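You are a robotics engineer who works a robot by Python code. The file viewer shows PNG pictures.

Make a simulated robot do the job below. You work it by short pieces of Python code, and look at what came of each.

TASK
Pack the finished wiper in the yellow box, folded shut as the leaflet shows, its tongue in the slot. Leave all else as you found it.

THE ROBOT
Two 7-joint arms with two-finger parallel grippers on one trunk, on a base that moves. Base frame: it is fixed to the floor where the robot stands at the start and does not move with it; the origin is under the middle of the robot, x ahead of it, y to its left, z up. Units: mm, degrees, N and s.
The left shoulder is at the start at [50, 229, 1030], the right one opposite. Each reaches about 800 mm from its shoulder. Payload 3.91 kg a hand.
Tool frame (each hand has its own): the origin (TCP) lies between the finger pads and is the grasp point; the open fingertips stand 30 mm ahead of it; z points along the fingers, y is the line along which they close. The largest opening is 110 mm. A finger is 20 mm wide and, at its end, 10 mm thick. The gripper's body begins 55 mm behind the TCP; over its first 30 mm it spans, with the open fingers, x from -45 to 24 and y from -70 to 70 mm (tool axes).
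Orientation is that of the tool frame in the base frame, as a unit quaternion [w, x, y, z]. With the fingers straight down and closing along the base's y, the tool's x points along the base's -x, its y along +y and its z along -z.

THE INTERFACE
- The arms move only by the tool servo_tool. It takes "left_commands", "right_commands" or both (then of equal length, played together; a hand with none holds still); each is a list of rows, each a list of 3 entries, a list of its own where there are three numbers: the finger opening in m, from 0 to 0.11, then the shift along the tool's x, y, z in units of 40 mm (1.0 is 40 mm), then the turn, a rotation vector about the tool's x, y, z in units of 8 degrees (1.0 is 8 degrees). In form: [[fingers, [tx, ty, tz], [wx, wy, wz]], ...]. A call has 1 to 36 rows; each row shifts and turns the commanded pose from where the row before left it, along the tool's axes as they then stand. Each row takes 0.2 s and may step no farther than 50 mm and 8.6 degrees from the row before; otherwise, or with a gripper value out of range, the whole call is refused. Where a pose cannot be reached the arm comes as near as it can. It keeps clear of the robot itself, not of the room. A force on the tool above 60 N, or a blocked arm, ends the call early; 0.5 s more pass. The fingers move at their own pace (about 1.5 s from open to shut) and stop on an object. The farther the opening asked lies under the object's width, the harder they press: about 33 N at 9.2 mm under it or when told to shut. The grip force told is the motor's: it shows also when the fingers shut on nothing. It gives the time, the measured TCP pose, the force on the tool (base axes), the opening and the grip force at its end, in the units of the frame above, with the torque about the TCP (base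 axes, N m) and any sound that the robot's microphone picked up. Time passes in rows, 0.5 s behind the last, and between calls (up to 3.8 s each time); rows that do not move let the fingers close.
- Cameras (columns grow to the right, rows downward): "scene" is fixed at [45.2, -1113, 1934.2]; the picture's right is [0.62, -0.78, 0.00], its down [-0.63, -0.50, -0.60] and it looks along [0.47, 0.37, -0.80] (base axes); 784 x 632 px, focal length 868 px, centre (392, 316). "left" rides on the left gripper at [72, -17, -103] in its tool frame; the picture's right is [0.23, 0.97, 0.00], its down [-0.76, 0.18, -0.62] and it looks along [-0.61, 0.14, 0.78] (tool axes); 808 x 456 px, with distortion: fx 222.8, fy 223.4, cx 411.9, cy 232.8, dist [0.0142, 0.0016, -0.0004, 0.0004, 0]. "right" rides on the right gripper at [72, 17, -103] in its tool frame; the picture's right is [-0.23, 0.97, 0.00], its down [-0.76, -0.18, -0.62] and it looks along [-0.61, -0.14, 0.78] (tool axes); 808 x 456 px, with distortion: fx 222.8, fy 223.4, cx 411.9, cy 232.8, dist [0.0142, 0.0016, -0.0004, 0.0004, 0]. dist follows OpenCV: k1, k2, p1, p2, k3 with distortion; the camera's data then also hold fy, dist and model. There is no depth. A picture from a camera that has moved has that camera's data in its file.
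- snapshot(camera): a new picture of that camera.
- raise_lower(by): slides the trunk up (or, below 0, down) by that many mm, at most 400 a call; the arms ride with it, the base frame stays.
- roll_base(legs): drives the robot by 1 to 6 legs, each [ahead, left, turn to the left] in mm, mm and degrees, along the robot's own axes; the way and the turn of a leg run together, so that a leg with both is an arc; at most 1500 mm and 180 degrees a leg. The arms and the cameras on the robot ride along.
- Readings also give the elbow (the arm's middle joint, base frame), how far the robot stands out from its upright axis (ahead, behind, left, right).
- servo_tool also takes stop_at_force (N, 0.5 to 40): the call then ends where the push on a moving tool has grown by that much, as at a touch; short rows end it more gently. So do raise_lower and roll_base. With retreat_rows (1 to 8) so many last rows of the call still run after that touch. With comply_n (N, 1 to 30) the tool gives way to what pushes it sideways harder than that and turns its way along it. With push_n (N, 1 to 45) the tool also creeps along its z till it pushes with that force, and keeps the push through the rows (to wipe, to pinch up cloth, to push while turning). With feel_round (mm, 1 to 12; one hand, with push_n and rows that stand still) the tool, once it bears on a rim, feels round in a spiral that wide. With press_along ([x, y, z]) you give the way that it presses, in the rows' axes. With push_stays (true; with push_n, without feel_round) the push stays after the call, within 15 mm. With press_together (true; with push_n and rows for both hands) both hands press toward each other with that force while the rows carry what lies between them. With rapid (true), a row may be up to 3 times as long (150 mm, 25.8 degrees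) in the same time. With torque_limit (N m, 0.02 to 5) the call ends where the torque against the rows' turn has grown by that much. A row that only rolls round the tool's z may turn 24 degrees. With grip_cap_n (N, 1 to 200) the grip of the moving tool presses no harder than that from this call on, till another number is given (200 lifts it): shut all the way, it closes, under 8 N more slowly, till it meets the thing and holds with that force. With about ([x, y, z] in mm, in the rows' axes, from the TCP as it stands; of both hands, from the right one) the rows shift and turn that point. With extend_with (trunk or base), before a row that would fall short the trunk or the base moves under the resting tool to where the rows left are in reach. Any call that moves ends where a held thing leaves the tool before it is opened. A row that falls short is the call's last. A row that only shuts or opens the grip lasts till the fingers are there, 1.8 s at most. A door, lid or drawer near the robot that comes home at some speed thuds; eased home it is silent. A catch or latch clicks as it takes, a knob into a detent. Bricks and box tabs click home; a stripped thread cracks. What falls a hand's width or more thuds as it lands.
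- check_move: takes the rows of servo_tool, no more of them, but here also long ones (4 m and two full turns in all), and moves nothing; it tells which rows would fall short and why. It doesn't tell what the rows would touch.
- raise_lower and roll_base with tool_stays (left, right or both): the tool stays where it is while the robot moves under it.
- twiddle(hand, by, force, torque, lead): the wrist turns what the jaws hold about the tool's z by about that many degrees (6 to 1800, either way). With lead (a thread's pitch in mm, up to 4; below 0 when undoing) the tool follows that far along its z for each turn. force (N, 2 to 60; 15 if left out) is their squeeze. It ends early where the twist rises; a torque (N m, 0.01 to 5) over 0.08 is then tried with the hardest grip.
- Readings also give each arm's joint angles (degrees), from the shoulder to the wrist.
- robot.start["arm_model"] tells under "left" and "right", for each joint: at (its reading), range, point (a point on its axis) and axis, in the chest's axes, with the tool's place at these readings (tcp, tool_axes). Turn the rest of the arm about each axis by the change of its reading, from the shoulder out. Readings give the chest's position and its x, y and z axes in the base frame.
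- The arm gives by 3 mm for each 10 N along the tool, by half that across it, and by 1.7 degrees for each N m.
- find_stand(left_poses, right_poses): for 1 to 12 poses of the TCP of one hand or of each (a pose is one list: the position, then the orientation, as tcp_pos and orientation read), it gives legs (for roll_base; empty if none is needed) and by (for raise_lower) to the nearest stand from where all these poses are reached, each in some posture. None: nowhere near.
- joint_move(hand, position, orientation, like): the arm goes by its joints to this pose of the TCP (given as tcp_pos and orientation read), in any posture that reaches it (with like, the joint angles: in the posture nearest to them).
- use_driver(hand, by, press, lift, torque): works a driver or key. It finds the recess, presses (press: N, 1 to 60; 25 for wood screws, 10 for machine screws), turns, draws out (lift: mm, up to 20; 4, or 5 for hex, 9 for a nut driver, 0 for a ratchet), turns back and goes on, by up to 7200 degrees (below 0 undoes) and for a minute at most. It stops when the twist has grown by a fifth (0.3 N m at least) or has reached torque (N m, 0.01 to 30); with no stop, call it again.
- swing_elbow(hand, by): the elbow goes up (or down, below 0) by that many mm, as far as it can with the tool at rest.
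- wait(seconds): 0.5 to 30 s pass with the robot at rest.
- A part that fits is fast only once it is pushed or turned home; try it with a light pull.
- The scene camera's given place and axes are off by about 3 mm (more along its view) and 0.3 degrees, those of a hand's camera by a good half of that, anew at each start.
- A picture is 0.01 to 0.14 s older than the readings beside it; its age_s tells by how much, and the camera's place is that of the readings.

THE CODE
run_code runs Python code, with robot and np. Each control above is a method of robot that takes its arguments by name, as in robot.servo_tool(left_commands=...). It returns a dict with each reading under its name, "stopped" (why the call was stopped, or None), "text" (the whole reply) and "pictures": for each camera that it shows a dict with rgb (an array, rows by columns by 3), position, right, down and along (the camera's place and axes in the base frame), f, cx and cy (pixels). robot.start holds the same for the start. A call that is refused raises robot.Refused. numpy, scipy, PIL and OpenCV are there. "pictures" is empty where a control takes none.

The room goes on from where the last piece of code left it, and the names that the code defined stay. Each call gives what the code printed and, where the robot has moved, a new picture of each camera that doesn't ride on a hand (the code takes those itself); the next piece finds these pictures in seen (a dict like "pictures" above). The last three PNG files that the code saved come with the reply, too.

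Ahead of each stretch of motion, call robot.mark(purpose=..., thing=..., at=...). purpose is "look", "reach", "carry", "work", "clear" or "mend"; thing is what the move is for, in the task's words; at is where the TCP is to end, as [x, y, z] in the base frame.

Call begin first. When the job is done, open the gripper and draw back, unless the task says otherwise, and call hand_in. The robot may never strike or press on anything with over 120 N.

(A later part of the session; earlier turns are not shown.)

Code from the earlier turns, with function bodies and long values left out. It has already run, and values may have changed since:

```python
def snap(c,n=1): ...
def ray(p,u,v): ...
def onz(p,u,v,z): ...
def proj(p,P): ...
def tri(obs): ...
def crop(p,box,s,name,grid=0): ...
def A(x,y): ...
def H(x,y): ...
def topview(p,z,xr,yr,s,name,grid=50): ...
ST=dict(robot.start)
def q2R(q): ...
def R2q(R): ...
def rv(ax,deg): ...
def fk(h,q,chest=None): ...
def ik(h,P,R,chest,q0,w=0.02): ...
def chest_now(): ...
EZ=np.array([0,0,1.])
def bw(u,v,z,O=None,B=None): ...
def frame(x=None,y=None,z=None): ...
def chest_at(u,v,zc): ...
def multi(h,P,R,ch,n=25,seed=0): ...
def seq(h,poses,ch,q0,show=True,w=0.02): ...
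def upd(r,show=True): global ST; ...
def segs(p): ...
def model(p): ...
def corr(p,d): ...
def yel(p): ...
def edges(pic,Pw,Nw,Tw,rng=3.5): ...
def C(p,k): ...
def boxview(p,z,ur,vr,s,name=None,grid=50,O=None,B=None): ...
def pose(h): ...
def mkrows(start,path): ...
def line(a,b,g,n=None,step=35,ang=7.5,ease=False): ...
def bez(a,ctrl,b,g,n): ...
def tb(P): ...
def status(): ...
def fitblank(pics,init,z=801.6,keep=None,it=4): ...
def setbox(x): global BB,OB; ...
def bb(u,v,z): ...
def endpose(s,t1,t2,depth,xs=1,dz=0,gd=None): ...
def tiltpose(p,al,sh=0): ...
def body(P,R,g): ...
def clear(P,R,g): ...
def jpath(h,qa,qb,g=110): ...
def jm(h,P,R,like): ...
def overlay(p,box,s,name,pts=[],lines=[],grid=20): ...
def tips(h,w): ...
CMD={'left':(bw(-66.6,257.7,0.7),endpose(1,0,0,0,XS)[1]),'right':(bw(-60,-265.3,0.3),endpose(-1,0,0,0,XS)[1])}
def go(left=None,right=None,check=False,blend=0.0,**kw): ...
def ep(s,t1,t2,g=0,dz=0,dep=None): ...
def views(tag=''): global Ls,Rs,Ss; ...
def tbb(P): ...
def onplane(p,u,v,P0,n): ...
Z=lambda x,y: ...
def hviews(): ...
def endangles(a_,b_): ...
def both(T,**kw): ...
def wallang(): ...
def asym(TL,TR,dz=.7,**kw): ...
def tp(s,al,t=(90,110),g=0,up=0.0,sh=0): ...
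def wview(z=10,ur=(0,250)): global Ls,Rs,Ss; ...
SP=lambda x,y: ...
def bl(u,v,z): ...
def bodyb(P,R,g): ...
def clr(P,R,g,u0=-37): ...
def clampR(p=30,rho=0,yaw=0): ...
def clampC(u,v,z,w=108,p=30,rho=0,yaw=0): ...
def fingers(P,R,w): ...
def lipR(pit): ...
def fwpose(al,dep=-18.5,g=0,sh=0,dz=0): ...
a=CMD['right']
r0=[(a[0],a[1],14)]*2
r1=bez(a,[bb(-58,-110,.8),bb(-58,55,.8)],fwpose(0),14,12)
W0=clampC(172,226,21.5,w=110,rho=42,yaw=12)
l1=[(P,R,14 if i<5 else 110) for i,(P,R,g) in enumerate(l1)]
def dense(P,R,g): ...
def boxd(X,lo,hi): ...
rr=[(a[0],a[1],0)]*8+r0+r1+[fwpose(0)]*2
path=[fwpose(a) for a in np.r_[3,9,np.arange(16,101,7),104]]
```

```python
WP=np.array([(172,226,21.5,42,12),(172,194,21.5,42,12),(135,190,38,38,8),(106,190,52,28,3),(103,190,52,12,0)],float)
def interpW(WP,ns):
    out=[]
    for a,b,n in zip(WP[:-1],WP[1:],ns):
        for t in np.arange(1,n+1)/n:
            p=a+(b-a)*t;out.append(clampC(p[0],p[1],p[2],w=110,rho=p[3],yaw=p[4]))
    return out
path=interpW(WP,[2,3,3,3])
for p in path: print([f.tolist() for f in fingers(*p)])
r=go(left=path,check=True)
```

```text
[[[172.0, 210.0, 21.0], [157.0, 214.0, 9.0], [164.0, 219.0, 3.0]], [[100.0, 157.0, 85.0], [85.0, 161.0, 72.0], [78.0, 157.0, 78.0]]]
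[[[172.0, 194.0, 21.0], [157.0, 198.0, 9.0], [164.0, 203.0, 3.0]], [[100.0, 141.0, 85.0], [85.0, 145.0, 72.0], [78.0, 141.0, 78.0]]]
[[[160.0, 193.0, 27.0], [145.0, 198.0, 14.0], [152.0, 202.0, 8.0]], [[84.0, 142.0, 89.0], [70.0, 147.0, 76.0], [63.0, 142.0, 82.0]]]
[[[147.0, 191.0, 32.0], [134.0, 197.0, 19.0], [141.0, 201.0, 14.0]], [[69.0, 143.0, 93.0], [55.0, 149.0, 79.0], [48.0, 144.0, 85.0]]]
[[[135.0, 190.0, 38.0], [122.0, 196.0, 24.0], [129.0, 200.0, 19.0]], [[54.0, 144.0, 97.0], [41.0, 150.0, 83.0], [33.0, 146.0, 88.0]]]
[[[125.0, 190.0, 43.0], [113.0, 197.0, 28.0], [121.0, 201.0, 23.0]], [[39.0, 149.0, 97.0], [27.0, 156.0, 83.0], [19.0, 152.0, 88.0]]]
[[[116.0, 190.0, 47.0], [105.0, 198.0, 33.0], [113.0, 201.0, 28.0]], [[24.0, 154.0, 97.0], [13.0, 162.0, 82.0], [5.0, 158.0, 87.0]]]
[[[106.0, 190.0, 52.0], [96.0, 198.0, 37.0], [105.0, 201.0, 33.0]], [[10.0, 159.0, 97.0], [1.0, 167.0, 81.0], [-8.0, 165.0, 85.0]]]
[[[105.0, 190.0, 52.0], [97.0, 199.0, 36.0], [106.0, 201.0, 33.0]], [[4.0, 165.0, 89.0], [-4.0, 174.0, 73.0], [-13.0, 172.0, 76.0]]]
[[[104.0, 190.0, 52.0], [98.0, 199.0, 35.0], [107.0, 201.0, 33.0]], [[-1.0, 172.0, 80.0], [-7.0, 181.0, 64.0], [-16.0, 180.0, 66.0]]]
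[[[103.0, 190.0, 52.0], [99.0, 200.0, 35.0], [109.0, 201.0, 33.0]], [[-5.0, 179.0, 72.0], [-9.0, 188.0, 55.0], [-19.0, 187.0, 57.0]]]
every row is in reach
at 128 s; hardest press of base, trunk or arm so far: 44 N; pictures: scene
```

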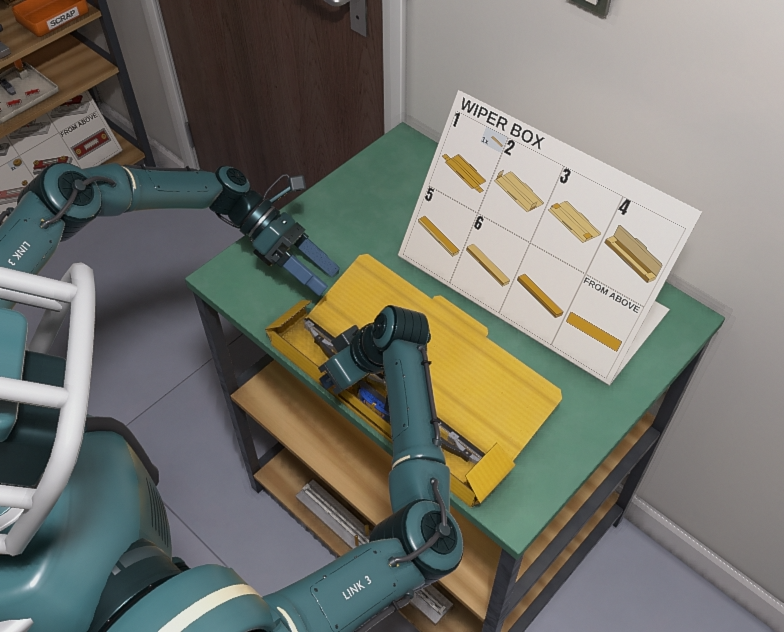

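```python
robot.mark(purpose='work',thing='back wall and lid of the yellow box',at=list(path[-1][0]))
r=go(left=path,stop_at_force=20)
views()
```

```text
stopped: None t 133.6
['hardest press of base, trunk or arm so far: 44 N']
left meas-cmd [ 0.9  1.  -0.6] [0.2 0.3 0.3]
left uvz [ 26.4 210.5  67.8] F [2.3 1.2 0.6] M [0.02 0.   0.06] w 110.1 g 1.1 q [  94.   38. -143.   65. -165.  -61.   67.] x [ 0.22 -0.49  0.84] z [ 0.01 -0.86 -0.5 ]
right uvz [-13.1  63.3  43.3] F [-2.2 -1.   4.5] M [0.08 0.05 0.12] w 1.0 g 32.9 q [ 59.   6. -66.  63.  84. -78. -41.] x [-0.11 -0.87 -0.48] z [-0.22  0.5  -0.84]
at 134 s; hardest press of base, trunk or arm so far: 44 N; pictures: scene, h.png, s.png
```

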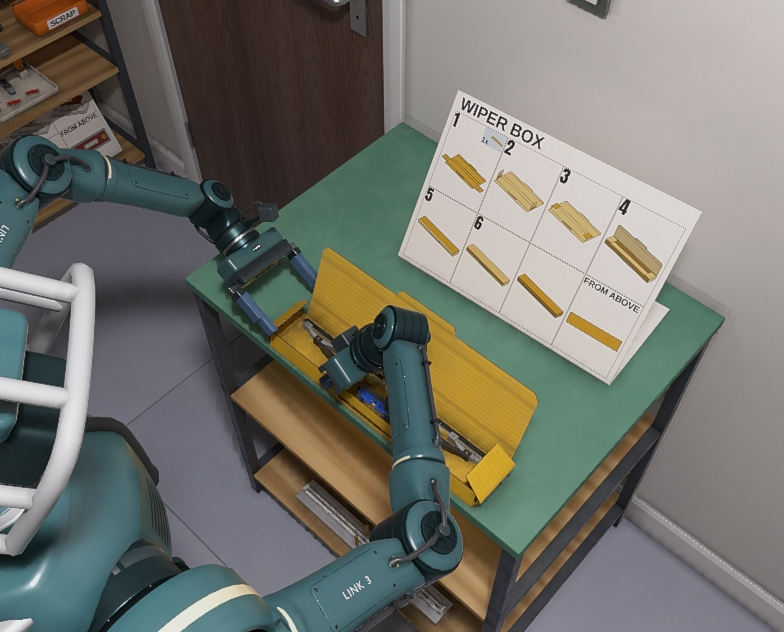

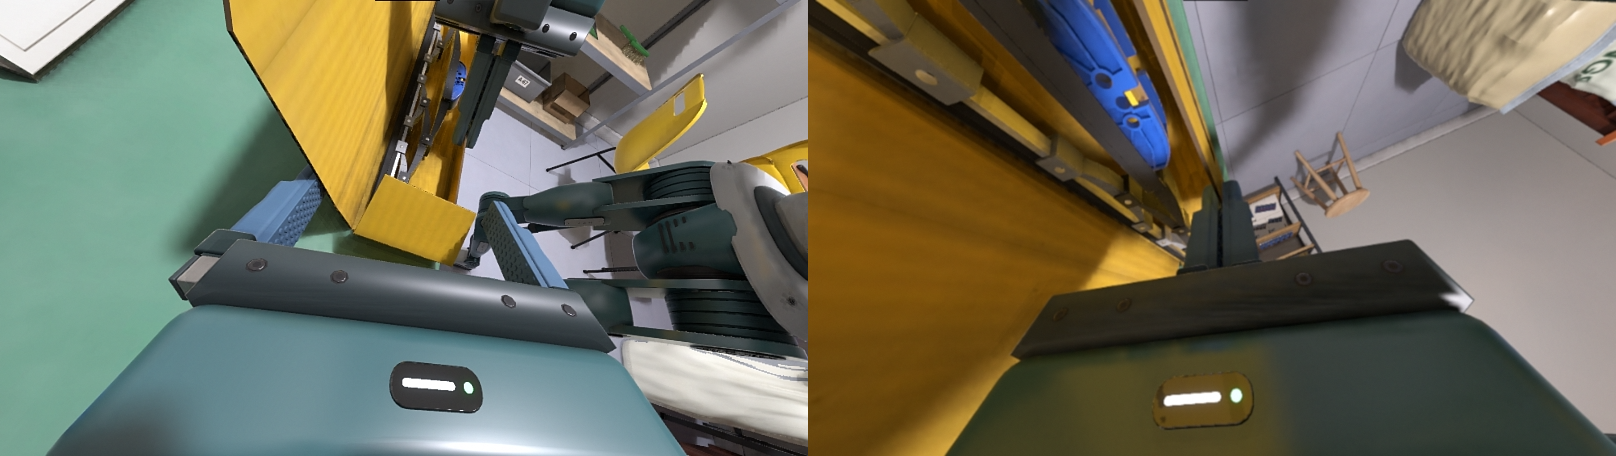

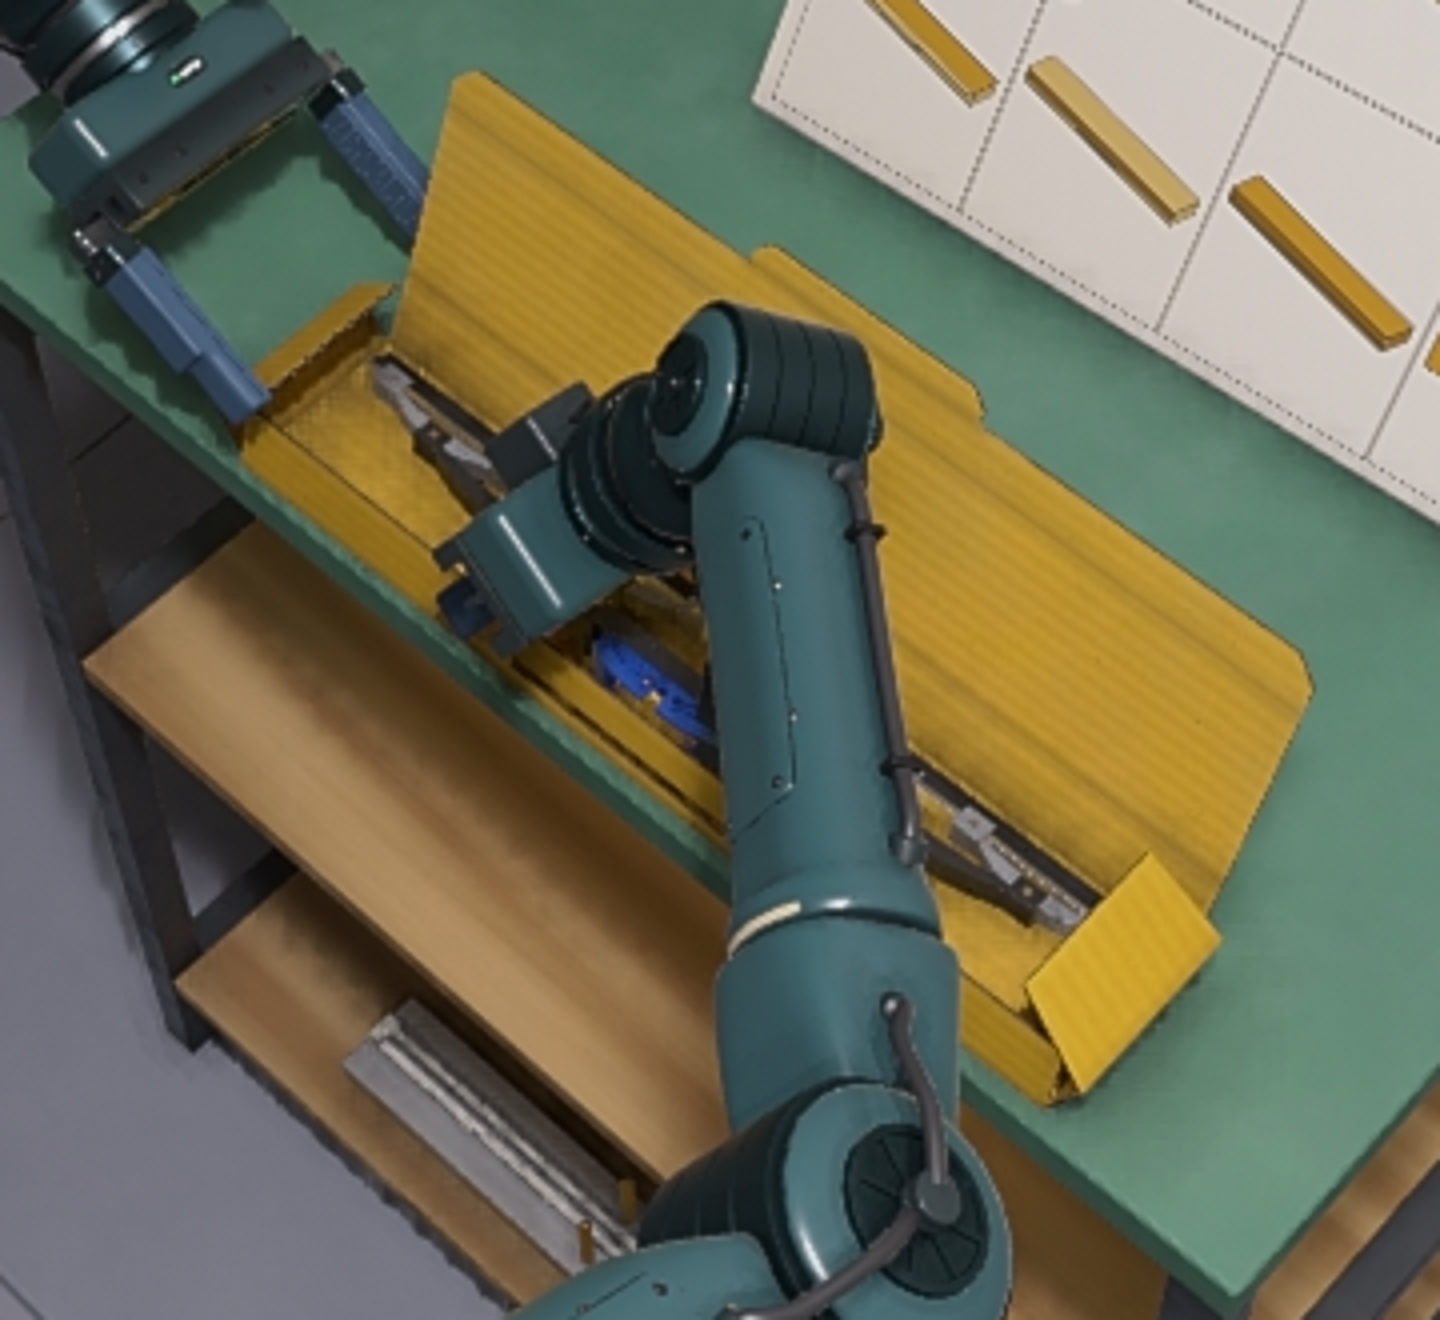

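```python
wl=[(102,190,46,110,7),(100,190,39,108,3),(97.5,190,31,104,0.5),(95,190,24,100,0),(93.4,190,20.5,96,0),(93.1,190,19.5,96,0),(93.1,190,19.5,96,0)]
pl=[clampC(u,v,z,w=w,rho=rho) for u,v,z,w,rho in wl]
pr=[fwpose(a) for a in (104,104,102,98,94,91,90)]
for p in pl: print([f.tolist() for f in fingers(*p)])
r=go(left=pl,right=pr,check=True)
robot.mark(purpose='work',thing='back wall and front wall of the yellow box',at=list(pl[-1][0]))
if 'every row' in r['text']:
    r=go(left=pl,right=pr,stop_at_force=25)
    views()
```

```text
[[[102.0, 190.0, 46.0], [100.0, 200.0, 29.0], [109.0, 201.0, 28.0]], [[-7.0, 183.0, 58.0], [-10.0, 193.0, 40.0], [-20.0, 193.0, 41.0]]]
[[[100.0, 190.0, 39.0], [99.0, 200.0, 22.0], [109.0, 200.0, 21.0]], [[-8.0, 187.0, 44.0], [-9.0, 197.0, 27.0], [-19.0, 197.0, 27.0]]]
[[[97.0, 190.0, 31.0], [97.0, 200.0, 14.0], [107.0, 200.0, 14.0]], [[-6.0, 190.0, 32.0], [-7.0, 200.0, 14.0], [-17.0, 200.0, 15.0]]]
[[[95.0, 190.0, 24.0], [95.0, 200.0, 7.0], [105.0, 200.0, 7.0]], [[-5.0, 190.0, 24.0], [-5.0, 200.0, 7.0], [-15.0, 200.0, 7.0]]]
[[[93.0, 190.0, 20.0], [93.0, 200.0, 3.0], [103.0, 200.0, 3.0]], [[-3.0, 190.0, 20.0], [-3.0, 200.0, 3.0], [-13.0, 200.0, 3.0]]]
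[[[93.0, 190.0, 19.0], [93.0, 200.0, 2.0], [103.0, 200.0, 2.0]], [[-3.0, 190.0, 19.0], [-3.0, 200.0, 2.0], [-13.0, 200.0, 2.0]]]
[[[93.0, 190.0, 19.0], [93.0, 200.0, 2.0], [103.0, 200.0, 2.0]], [[-3.0, 190.0, 19.0], [-3.0, 200.0, 2.0], [-13.0, 200.0, 2.0]]]
every row is in reach
stopped: None t 136.1
['hardest press of base, trunk or arm so far: 44 N']
left meas-cmd [-0.1  2.1  2.7] [ 0.   0.3 -0.2]
right meas-cmd [ 0.2 -0.6  1.4] [0.2 0.2 0. ]
left uvz [ 23.3 217.4  28.5] F [-0.1  1.2  6.9] M [-0.15  0.16 -0.02] w 98.2 g 6.3 q [  86.   37. -141.   58. -165.  -63.   52.] x [ 0.01 -0.5   0.87] z [ 0.   -0.87 -0.5 ]
right uvz [-22.3  63.3  45.1] F [-0.9 -1.4  3.7] M [-0.16  0.03  0.16] w 1.0 g 33.4 q [ 58.  13. -70.  79.  73. -68. -34.] x [ 0.01 -0.86 -0.5 ] z [-0.01  0.5  -0.86]
at 136 s; hardest press of base, trunk or arm so far: 44 N; pictures: scene, h.png, s.png
```

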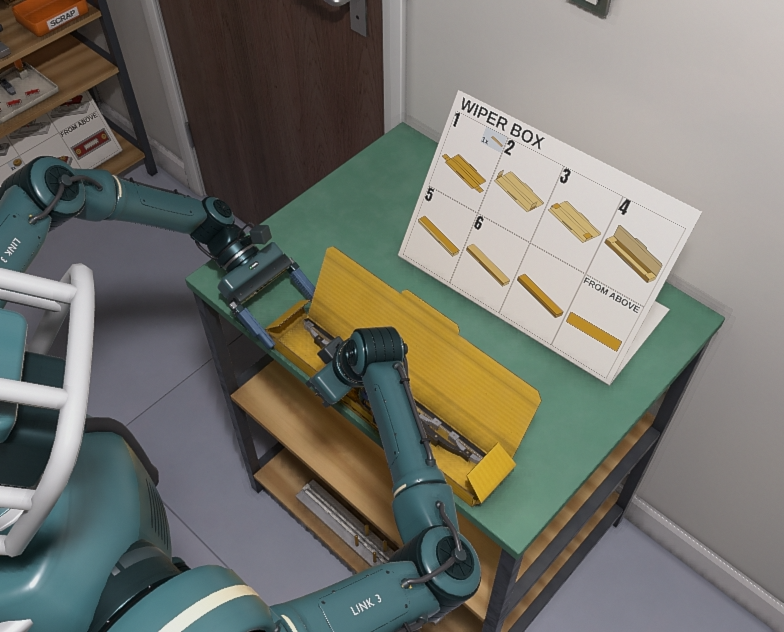

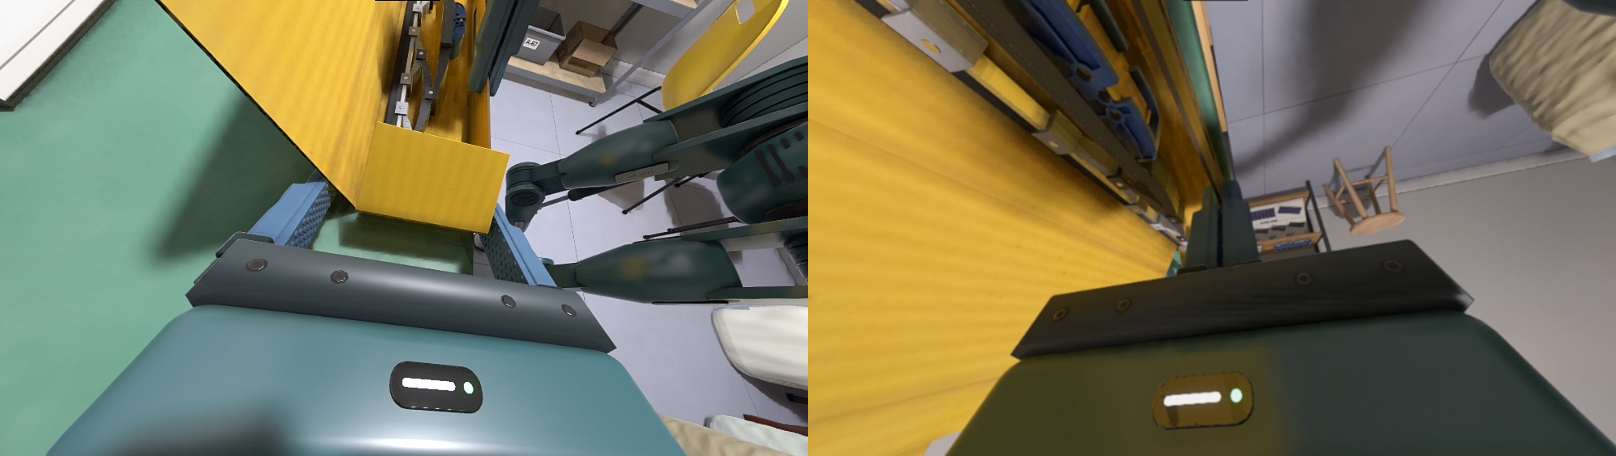

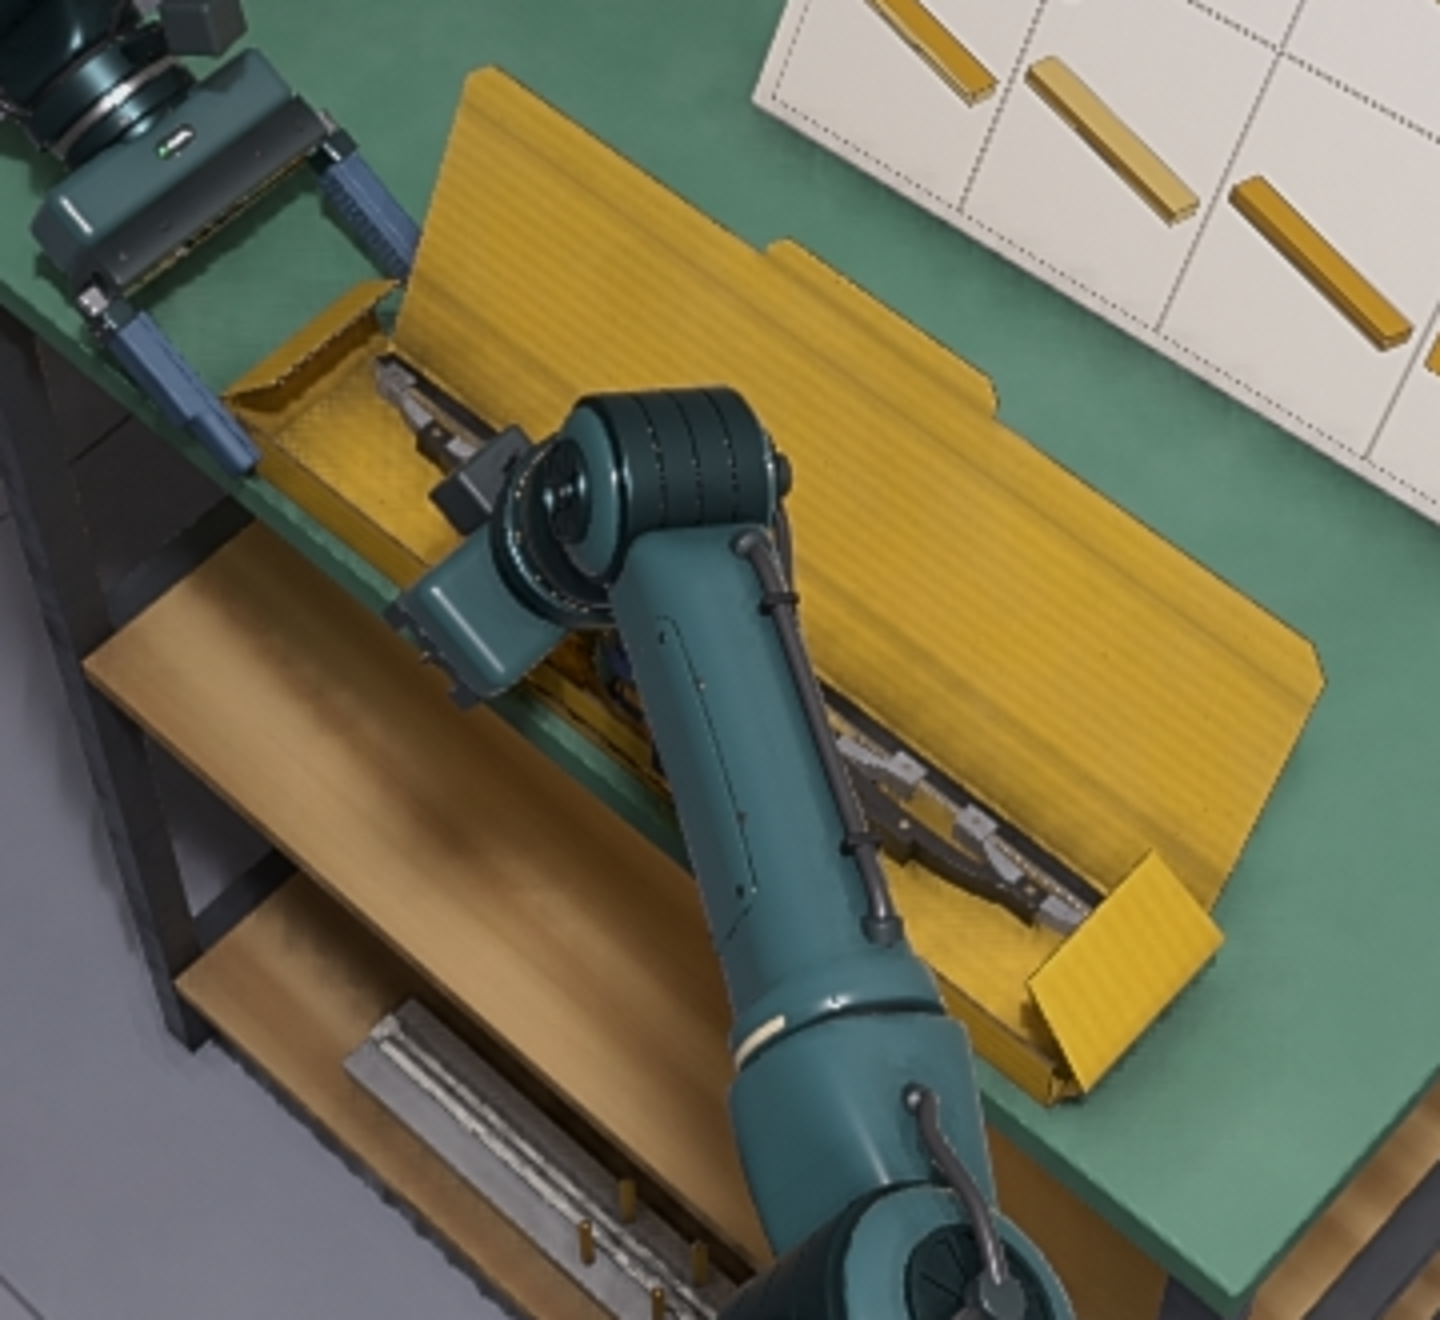

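```python
Ls=snap('left',1);Rs=snap('right',1);Ss=snap('scene',3)
crop(Ss,(300,235,460,345),8,'a.png');crop(Ss,(440,370,570,520),8,'b.png')
```

```text
at 136 s; hardest press of base, trunk or arm so far: 44 N; pictures: a.png, b.png
```

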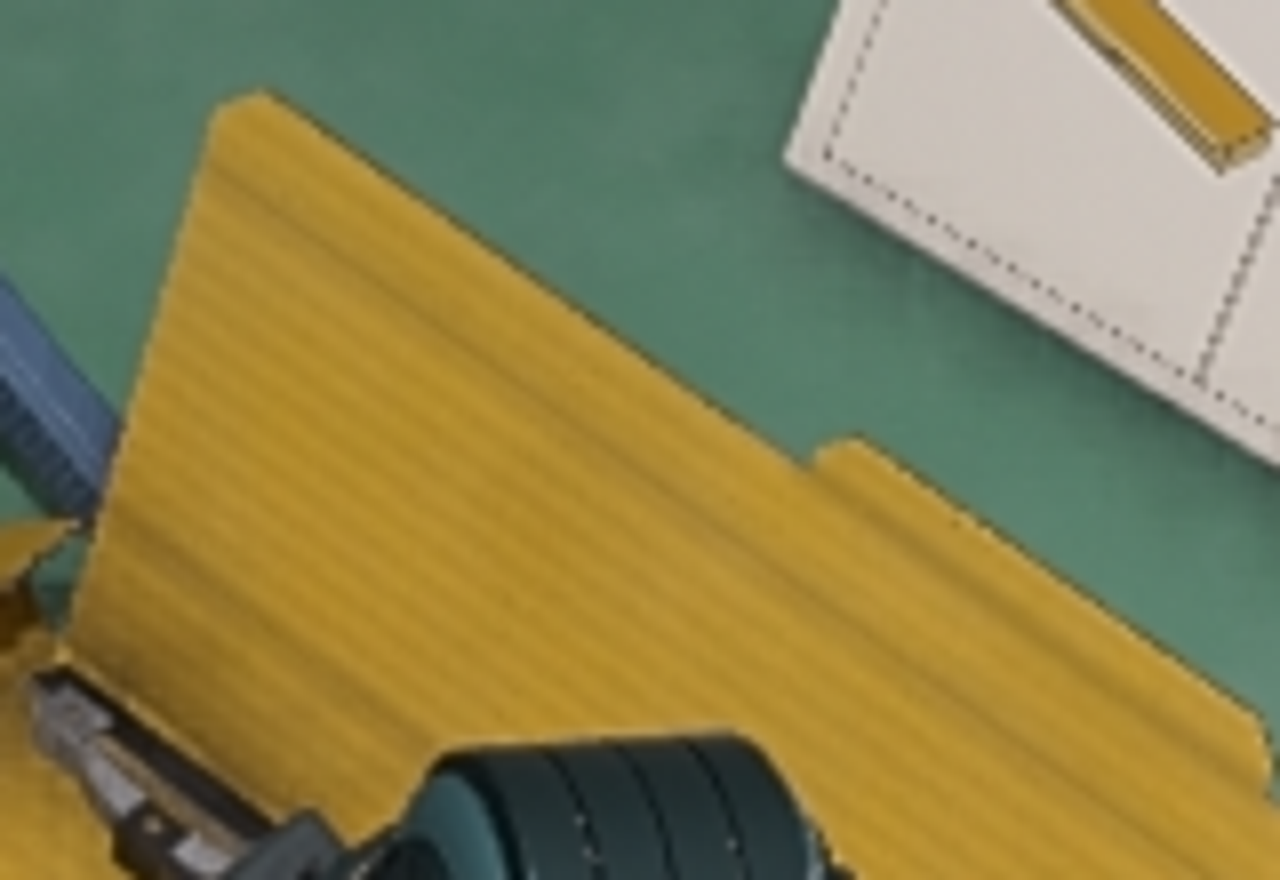

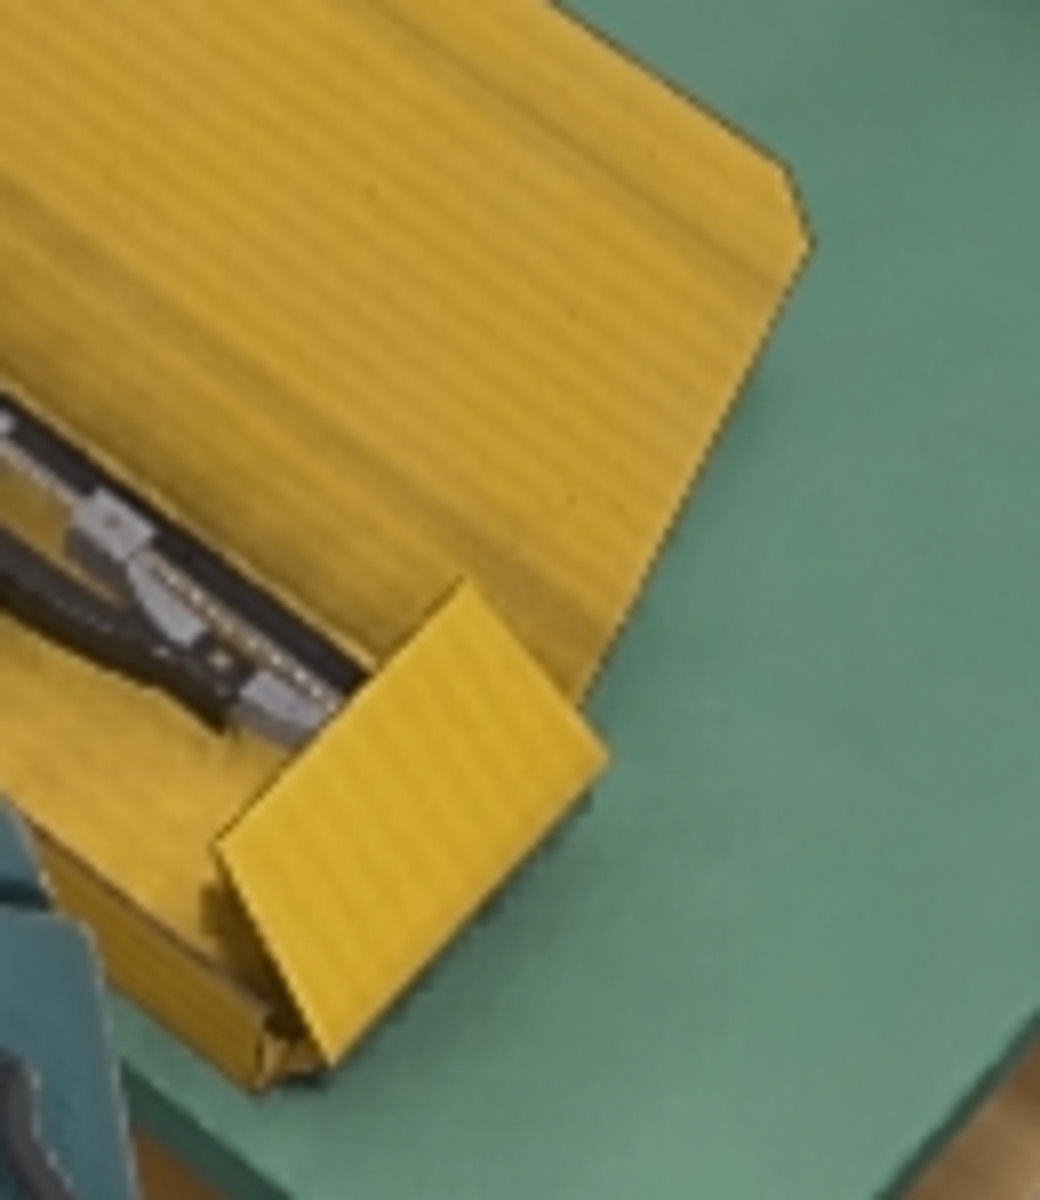

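```python
from scipy.optimize import least_squares
LL=[34,84.5,22.4,12.8]
def chain(a2,p3,p4,p5,H2=(81.3,0.8)):
    pts=[np.array(H2,float)];a=0
    for L,d in zip(LL,(a2,p3,p4,p5)):
        a+=d;pts.append(pts[-1]+L*np.array([np.cos(np.radians(a)),np.sin(np.radians(a))]))
    return np.array(pts)
def model(ang,dx=(0,0,0),af=90):
    c=chain(*ang);M=rv(EZ,dx[2])
    f=lambda p,v:OB+BB@(M@np.array([p[0]-40,v,p[1]])+np.array([40+dx[0],dx[1],0]))
    ch=c[2]+(c[3]-c[2])*(12.4/22.4)
    H1=np.array([-1.6,0.8]);T=H1+33.3*np.array([-np.cos(np.radians(af)),np.sin(np.radians(af))])
    D={}
    for s,n in((1,'L'),(-1,'R')):
        D['H2'+n]=f(c[0],s*207.6);D['H3'+n]=f(c[1],s*207.6);D['H4'+n]=f(c[2],s*207.6);D['ch'+n]=f(ch,s*207.6);D['H5'+n]=f(c[3],s*197.6)
        D['tb'+n]=f(c[3],s*55);D['tc'+n]=f(c[3]+(c[4]-c[3])*0.6,s*55);D['tt'+n]=f(c[4],s*50);D['H1'+n]=f(H1,s*207.6);D['fw'+n]=f(T,s*207.6)
        D['s0'+n]=f(H1+(T-H1)*7.2/33.3,s*57);D['s1'+n]=f(H1+(T-H1)*14/33.3,s*57)
    return D
def mlines(D):
    g=lambda *k:[D[i] for i in k]
    return [(g('H2L','H3L','H4L','chL','H5L','H5R','chR','H4R','H3R','H2R'),(255,0,0)),(g('H3L','H3R'),(0,0,255)),(g('H4L','H4R'),(0,0,255)),(g('tbL','tcL','ttL','ttR','tcR','tbR'),(255,0,255)),(g('H1L','fwL','fwR','H1R','H1L'),(0,255,255)),(g('s0L','s1L','s1R','s0R','s0L'),(0,255,0))]
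A_=lambda x,y:(300+x/8-.5,235+y/8-.5);B_=lambda x,y:(440+x/8-.5,370+y/8-.5)
obs={'chL':A_(214,108),'H5L':A_(266,90),'tbL':A_(806,466),'ttL':A_(858,436),'ttR':A_(1258,712),'H2L':A_(60,655),'H5R':B_(785,168),'chR':B_(814,240),'H1R':B_(258,1095),'fwR':B_(262,1018)}
Sc=C(Ss,'scene')
def res(x):
    D=model((x[0],x[1],0,0),x[2:5])
    return np.concatenate([proj(Sc,D[k])[0]-np.array(v) for k,v in obs.items()]+[[x[1]*0.1]])
s=least_squares(res,[60,0,0,0,0]);print(s.x.round(2),s.fun.round(1));print(chain(s.x[0],s.x[1],0,0).round(1))
D=model((s.x[0],s.x[1],0,0),s.x[2:5])
overlay(Sc,(250,230,570,530),4,'a.png',lines=mlines(D),grid=0);overlay(Ls,(100,0,600,300),3,'b.png',lines=mlines(D),grid=0)
```

```text
[64.28 -0.1  -1.74  0.4   0.69] [-0.1 -0.1 -0.4 -0.1  0.4  0.9 -1.  -0.7  1.2  1.2 -0.6 -1.5  0.5 -0.5  0.   0.1 -0.6  0.5  0.5 -0.2 -0. ]
[[ 81.3   0.8]
 [ 96.1  31.4]
 [132.9 107.5]
 [142.6 127.7]
 [148.2 139.2]]
at 136 s; hardest press of base, trunk or arm so far: 44 N; pictures: a.png, b.png
```

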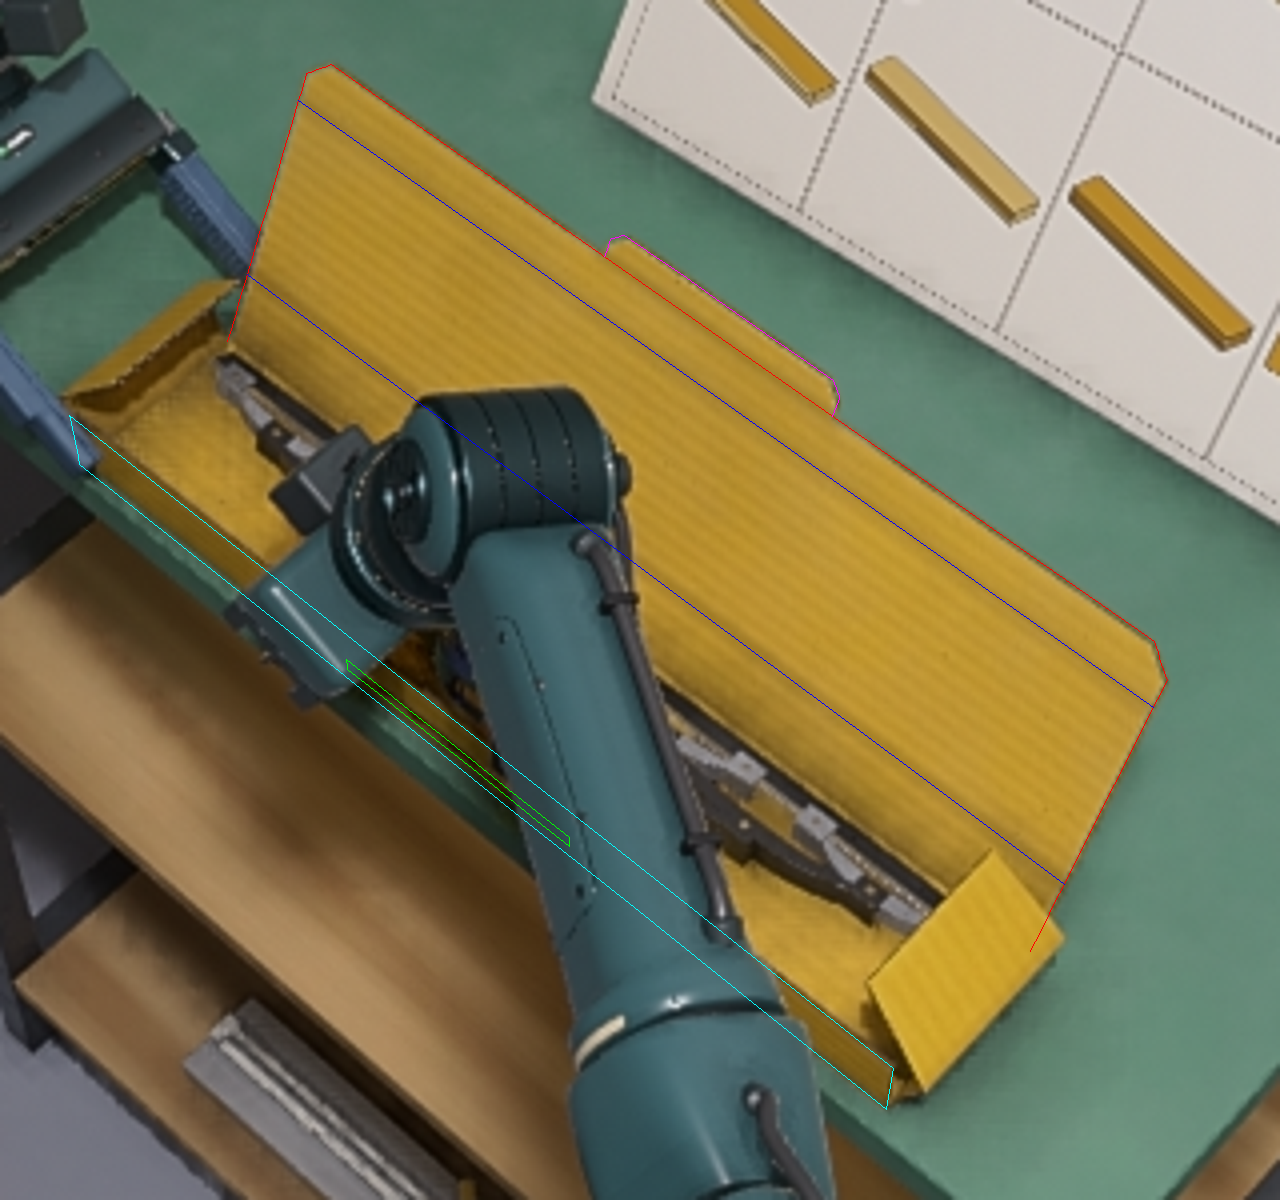

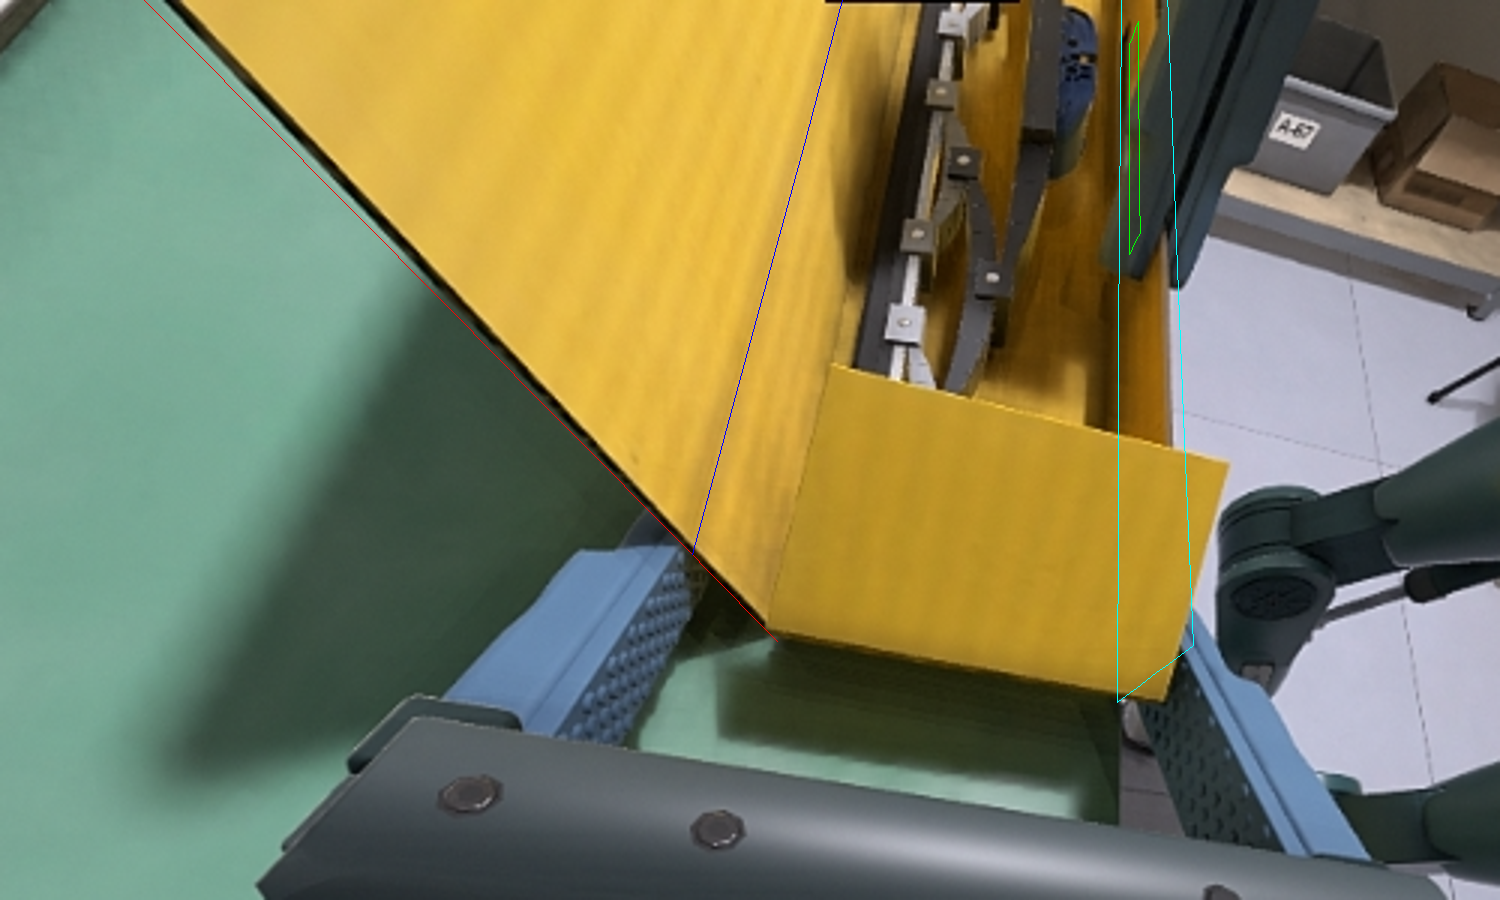

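```python
cs=lambda p:(np.cos(np.radians(p)),np.sin(np.radians(p)))
def pinch(a2,a3,p,d=6,v=0,g=0,du=0):
    H4=chain(a2,a3-a2,0,0)[2];c,s=cs(p);t=H4+(d+30)*np.array([-c,s])
    return bb(t[0]+du,v,t[1]),lipR(p),g
def Upose(u,z,p,w,v=0,g=None):
    c,s=cs(p);t=np.array([u,z])+w/2*np.array([-s,-c])+30*np.array([-c,s])
    return bb(t[0],v,t[1]),lipR(p),(w if g is None else g)
print(lipR(85).T@BB)
for v in (-25,0,30):
    print('v',v)
    poses=[Upose(155,152,85,40,v),Upose(155,119,85,40,v),pinch(65,80,83,v=v),pinch(66,100,58,v=v),pinch(67,128,38,v=v),pinch(80,150,35,v=v),pinch(90,178,35,v=v),Upose(3,36,60,52,v),Upose(3,36,95,52,v),Upose(3,36,60,34,v),Upose(-6,38,30,2,v),Upose(10,36,45,27,v)]
    pp=[CMD['right']]
    for q in poses: pp+= [x[:2] for x in line(pp[-1],q,0,n=3)]
    Q=seq('right',[x[:2] for x in pp[1:]],chest_now(),ST['right_joint angles'],show=False)
    for q,ps in zip(Q[2::3],poses):
        f=fk('right',q,chest_now());print(q.round(0),round(np.linalg.norm(f[0]-ps[0]),1),'elbow',tbb(f[2][3]).round(0),'wrist',tbb(f[2][5]).round(0))
```

```text
[[-0.   -1.   -0.  ]
 [-1.    0.   -0.09]
 [ 0.09  0.   -1.  ]]
v -25
[ 85.  -0. -75.  43.  72. -93. -49.] 0.0 elbow [-123. -206.  338.] wrist [116. -25. 369.]
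[ 82.  -0. -76.  42.  71. -90. -49.] 0.0 elbow [-124. -206.  322.] wrist [116. -25. 336.]
[ 81.   6. -76.  58.  70. -91. -41.] 0.0 elbow [-125. -241.  313.] wrist [ 83. -25. 339.]
[ 76.  19. -82.  95.  46. -85. -16.] 0.0 elbow [-141. -307.  288.] wrist [-39. -25. 307.]
[ 70.  22. -92. 111.  17. -88.   1.] 0.0 elbow [-157. -325.  255.] wrist [-136.  -25.  238.]
[ 66.  22. -96. 115.   9. -92.   6.] 0.0 elbow [-164. -324.  237.] wrist [-171.  -25.  206.]
[  62.   22. -100.  114.    3.  -91.   10.] 0.0 elbow [-173. -321.  216.] wrist [-188.  -25.  167.]
[ 64.  22. -90. 108.  34. -87.  -3.] 0.0 elbow [-167. -323.  229.] wrist [-130.  -25.  213.]
[ 67.  15. -76.  83.  72. -96. -25.] 0.0 elbow [-150. -287.  244.] wrist [ -4. -25. 257.]
[ 63.  22. -87. 107.  34. -88.  -5.] 0.0 elbow [-169. -322.  225.] wrist [-122.  -25.  218.]
[  59.   22. -101.  112.   -5.  -91.   10.] 0.0 elbow [-182. -321.  201.] wrist [-197.  -25.  147.]
[ 61.  22. -94. 110.  15. -87.   2.] 0.0 elbow [-176. -323.  214.] wrist [-155.  -25.  182.]
v 0
[ 86.  -5. -75.  37.  72. -92. -50.] 0.0 elbow [-125. -178.  343.] wrist [116.  -0. 369.]
[ 83.  -5. -76.  36.  71. -89. -50.] 0.0 elbow [-126. -178.  326.] wrist [116.  -0. 336.]
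[ 81.   2. -76.  54.  70. -91. -40.] 0.0 elbow [-124. -217.  315.] wrist [ 83.  -0. 339.]
[ 77.  15. -83.  91.  46. -86. -15.] 0.0 elbow [-135. -285.  290.] wrist [-39.  -0. 307.]
[ 71.  18. -93. 108.  18. -89.   3.] 0.0 elbow [-147. -300.  260.] wrist [-136.   -0.  238.]
[ 68.  17. -98. 112.  10. -93.   8.] 0.0 elbow [-154. -298.  242.] wrist [-171.   -0.  206.]
[  64.   17. -102.  110.    5.  -92.   12.] 0.0 elbow [-162. -295.  221.] wrist [-188.   -0.  167.]
[ 65.  17. -91. 105.  35. -88.  -1.] 0.0 elbow [-159. -299.  231.] wrist [-130.   -0.  213.]
[ 67.  11. -77.  80.  71. -96. -24.] 0.0 elbow [-146. -265.  244.] wrist [ -4.  -0. 257.]
[ 64.  17. -88. 104.  35. -88.  -4.] 0.0 elbow [-161. -298.  226.] wrist [-122.   -0.  218.]
[  61.   16. -103.  109.   -3.  -93.   12.] 0.0 elbow [-171. -294.  205.] wrist [-197.   -0.  147.]
[ 62.  17. -95. 107.  16. -88.   4.] 0.0 elbow [-166. -299.  217.] wrist [-155.   -0.  182.]
v 30
[ 88. -13. -75.  25.  72. -91. -53.] 0.0 elbow [-134. -136.  351.] wrist [116.  30. 369.]
[ 84. -13. -76.  25.  71. -88. -53.] 0.0 elbow [-135. -136.  334.] wrist [116.  30. 336.]
[ 82.  -4. -77.  48.  69. -90. -41.] 0.0 elbow [-126. -185.  320.] wrist [ 83.  30. 339.]
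[ 78.   9. -84.  87.  47. -86. -13.] 0.0 elbow [-130. -257.  294.] wrist [-39.  30. 307.]
[ 73.  12. -95. 104.  20. -90.   5.] 0.0 elbow [-139. -269.  266.] wrist [-136.   30.  238.]
[  70.   11. -100.  107.   13.  -93.   10.] 0.0 elbow [-145. -267.  248.] wrist [-171.   30.  206.]
[  66.   11. -104.  106.    8.  -93.   14.] 0.0 elbow [-153. -263.  227.] wrist [-188.   30.  167.]
[ 66.  12. -92. 101.  36. -88.   1.] 0.0 elbow [-151. -269.  233.] wrist [-130.   30.  213.]
[ 68.   6. -77.  75.  71. -96. -24.] 0.0 elbow [-143. -236.  245.] wrist [ -4.  30. 257.]
[ 65.  12. -89. 100.  35. -88.  -2.] 0.0 elbow [-153. -269.  229.] wrist [-122.   30.  218.]
[  63.   10. -105.  105.   -0.  -94.   14.] 0.0 elbow [-161. -262.  211.] wrist [-197.   30.  147.]
[ 64.  12. -97. 102.  17. -88.   6.] 0.0 elbow [-157. -268.  221.] wrist [-155.   30.  182.]
at 136 s; hardest press of base, trunk or arm so far: 44 N; pictures: none, as the robot has not moved
```

```python
VR=-15
print([ (j['range']) for j in robot.start['arm_model']['right']['joints']] if 'joints' in robot.start['arm_model']['right'] else robot.start['arm_model']['right'])
tgt=Upose(157,151,85,42,VR)
a=CMD['right']
path=[(a[0],a[1],18)]+bez(a,[bb(-2,45,140),bb(60,-5,215)],tgt,42,10)
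path[1]=(path[1][0],path[1][1],18);path[2]=(path[2][0],path[2][1],18)
for p in path: print(tbb(p[0]).round(0),p[2],[f[:2].tolist() for f in fingers(*p)][0])
r=go(right=path+line(tgt,Upose(157,119,85,42,VR),42,n=2)+line(Upose(157,119,85,42,VR),pinch(65,80,83,v=VR),0,n=2),check=True)
if 'every row' in r['text']:
    robot.mark(purpose='reach',thing='lid of the yellow box',at=list(tgt[0]))
    r=go(right=path)
    views()
```

```text
{'at': [-0.73, 116.98, 24.52, 114.75, -55.45, 97.78, -146.69], 'range': [[-66.0, 170.0], [-23.0, 147.0], [-147.0, 147.0], [2.0, 144.0], [-164.0, 164.0], [-115.0, 115.0], [-172.0, 172.0]], 'point': [[50.0, -164.6, 0.0], [50.0, -229.0, 0.0], [50.5, -311.9, 42.2], [70.1, -501.5, 147.8], [157.3, -463.9, 172.0], [326.3, -352.9, 199.7], [326.2, -352.9, 144.7]], 'axis': [[0.0, -1.0, 0.0], [-0.9999, 0.0, 0.0127], [0.0058, -0.8911, 0.4537], [-0.4047, 0.4128, 0.816], [0.828, 0.5441, 0.1354], [-0.5492, 0.8357, 0.0], [0.0, 0.0, -1.0]], 'slides': [False, False, False, False, False, False, False], 'tcp': [326.2, -352.9, 9.7], 'tool_axes': [[-1.0, 0.0, 0.0], [0.0, 1.0, 0.0], [0.0, 0.0, -1.0]]}
[-2. 70. 44.] 18 [[7.0, 76.0, 13.0], [7.0, 94.0, 23.0]]
[-2. 66. 58.] 18 [[7.0, 71.0, 26.0], [7.0, 89.0, 36.0]]
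[ 0. 60. 77.] 18 [[10.0, 63.0, 46.0], [10.0, 81.0, 54.0]]
[  6.  51. 101.] 42 [[28.0, 53.0, 70.0], [28.0, 71.0, 78.0]]
[ 16.  40. 128.] 42 [[38.0, 40.0, 97.0], [38.0, 59.0, 103.0]]
[ 31.  27. 153.] 42 [[53.0, 25.0, 122.0], [53.0, 44.0, 127.0]]
[ 52.  13. 173.] 42 [[74.0, 10.0, 143.0], [74.0, 29.0, 147.0]]
[ 76.   1. 185.] 42 [[99.0, -4.0, 155.0], [99.0, 16.0, 159.0]]
[100.  -8. 188.] 42 [[124.0, -15.0, 159.0], [123.0, 5.0, 161.0]]
[120. -13. 184.] 42 [[144.0, -21.0, 156.0], [143.0, -1.0, 157.0]]
[133. -15. 179.] 42 [[157.0, -25.0, 151.0], [157.0, -5.0, 151.0]]
every row is in reach
stopped: None t 138.9
['hardest press of base, trunk or arm so far: 44 N']
right meas-cmd [ 0.2 -0.4 -1.7] [0.1 0.2 0.1]
left uvz [ 23.6 217.2  28.3] F [-0.8 -0.1  7.2] M [-0.13  0.15  0.04] w 98.2 g 6.1 q [  86.   37. -141.   58. -165.  -63.   52.] x [ 0.01 -0.5   0.87] z [ 0.   -0.87 -0.5 ]
right uvz [114.2 -20.3 177.4] F [-0.2 -0.4  0. ] M [-0.01 -0.04  0.  ] w 42.1 g 0.1 q [ 85.  -2. -73.  39.  71. -93. -51.] x [ 0.01 -1.   -0.  ] z [ 0.08  0.   -1.  ]
at 139 s; hardest press of base, trunk or arm so far: 44 N; pictures: scene, h.png, s.png
```

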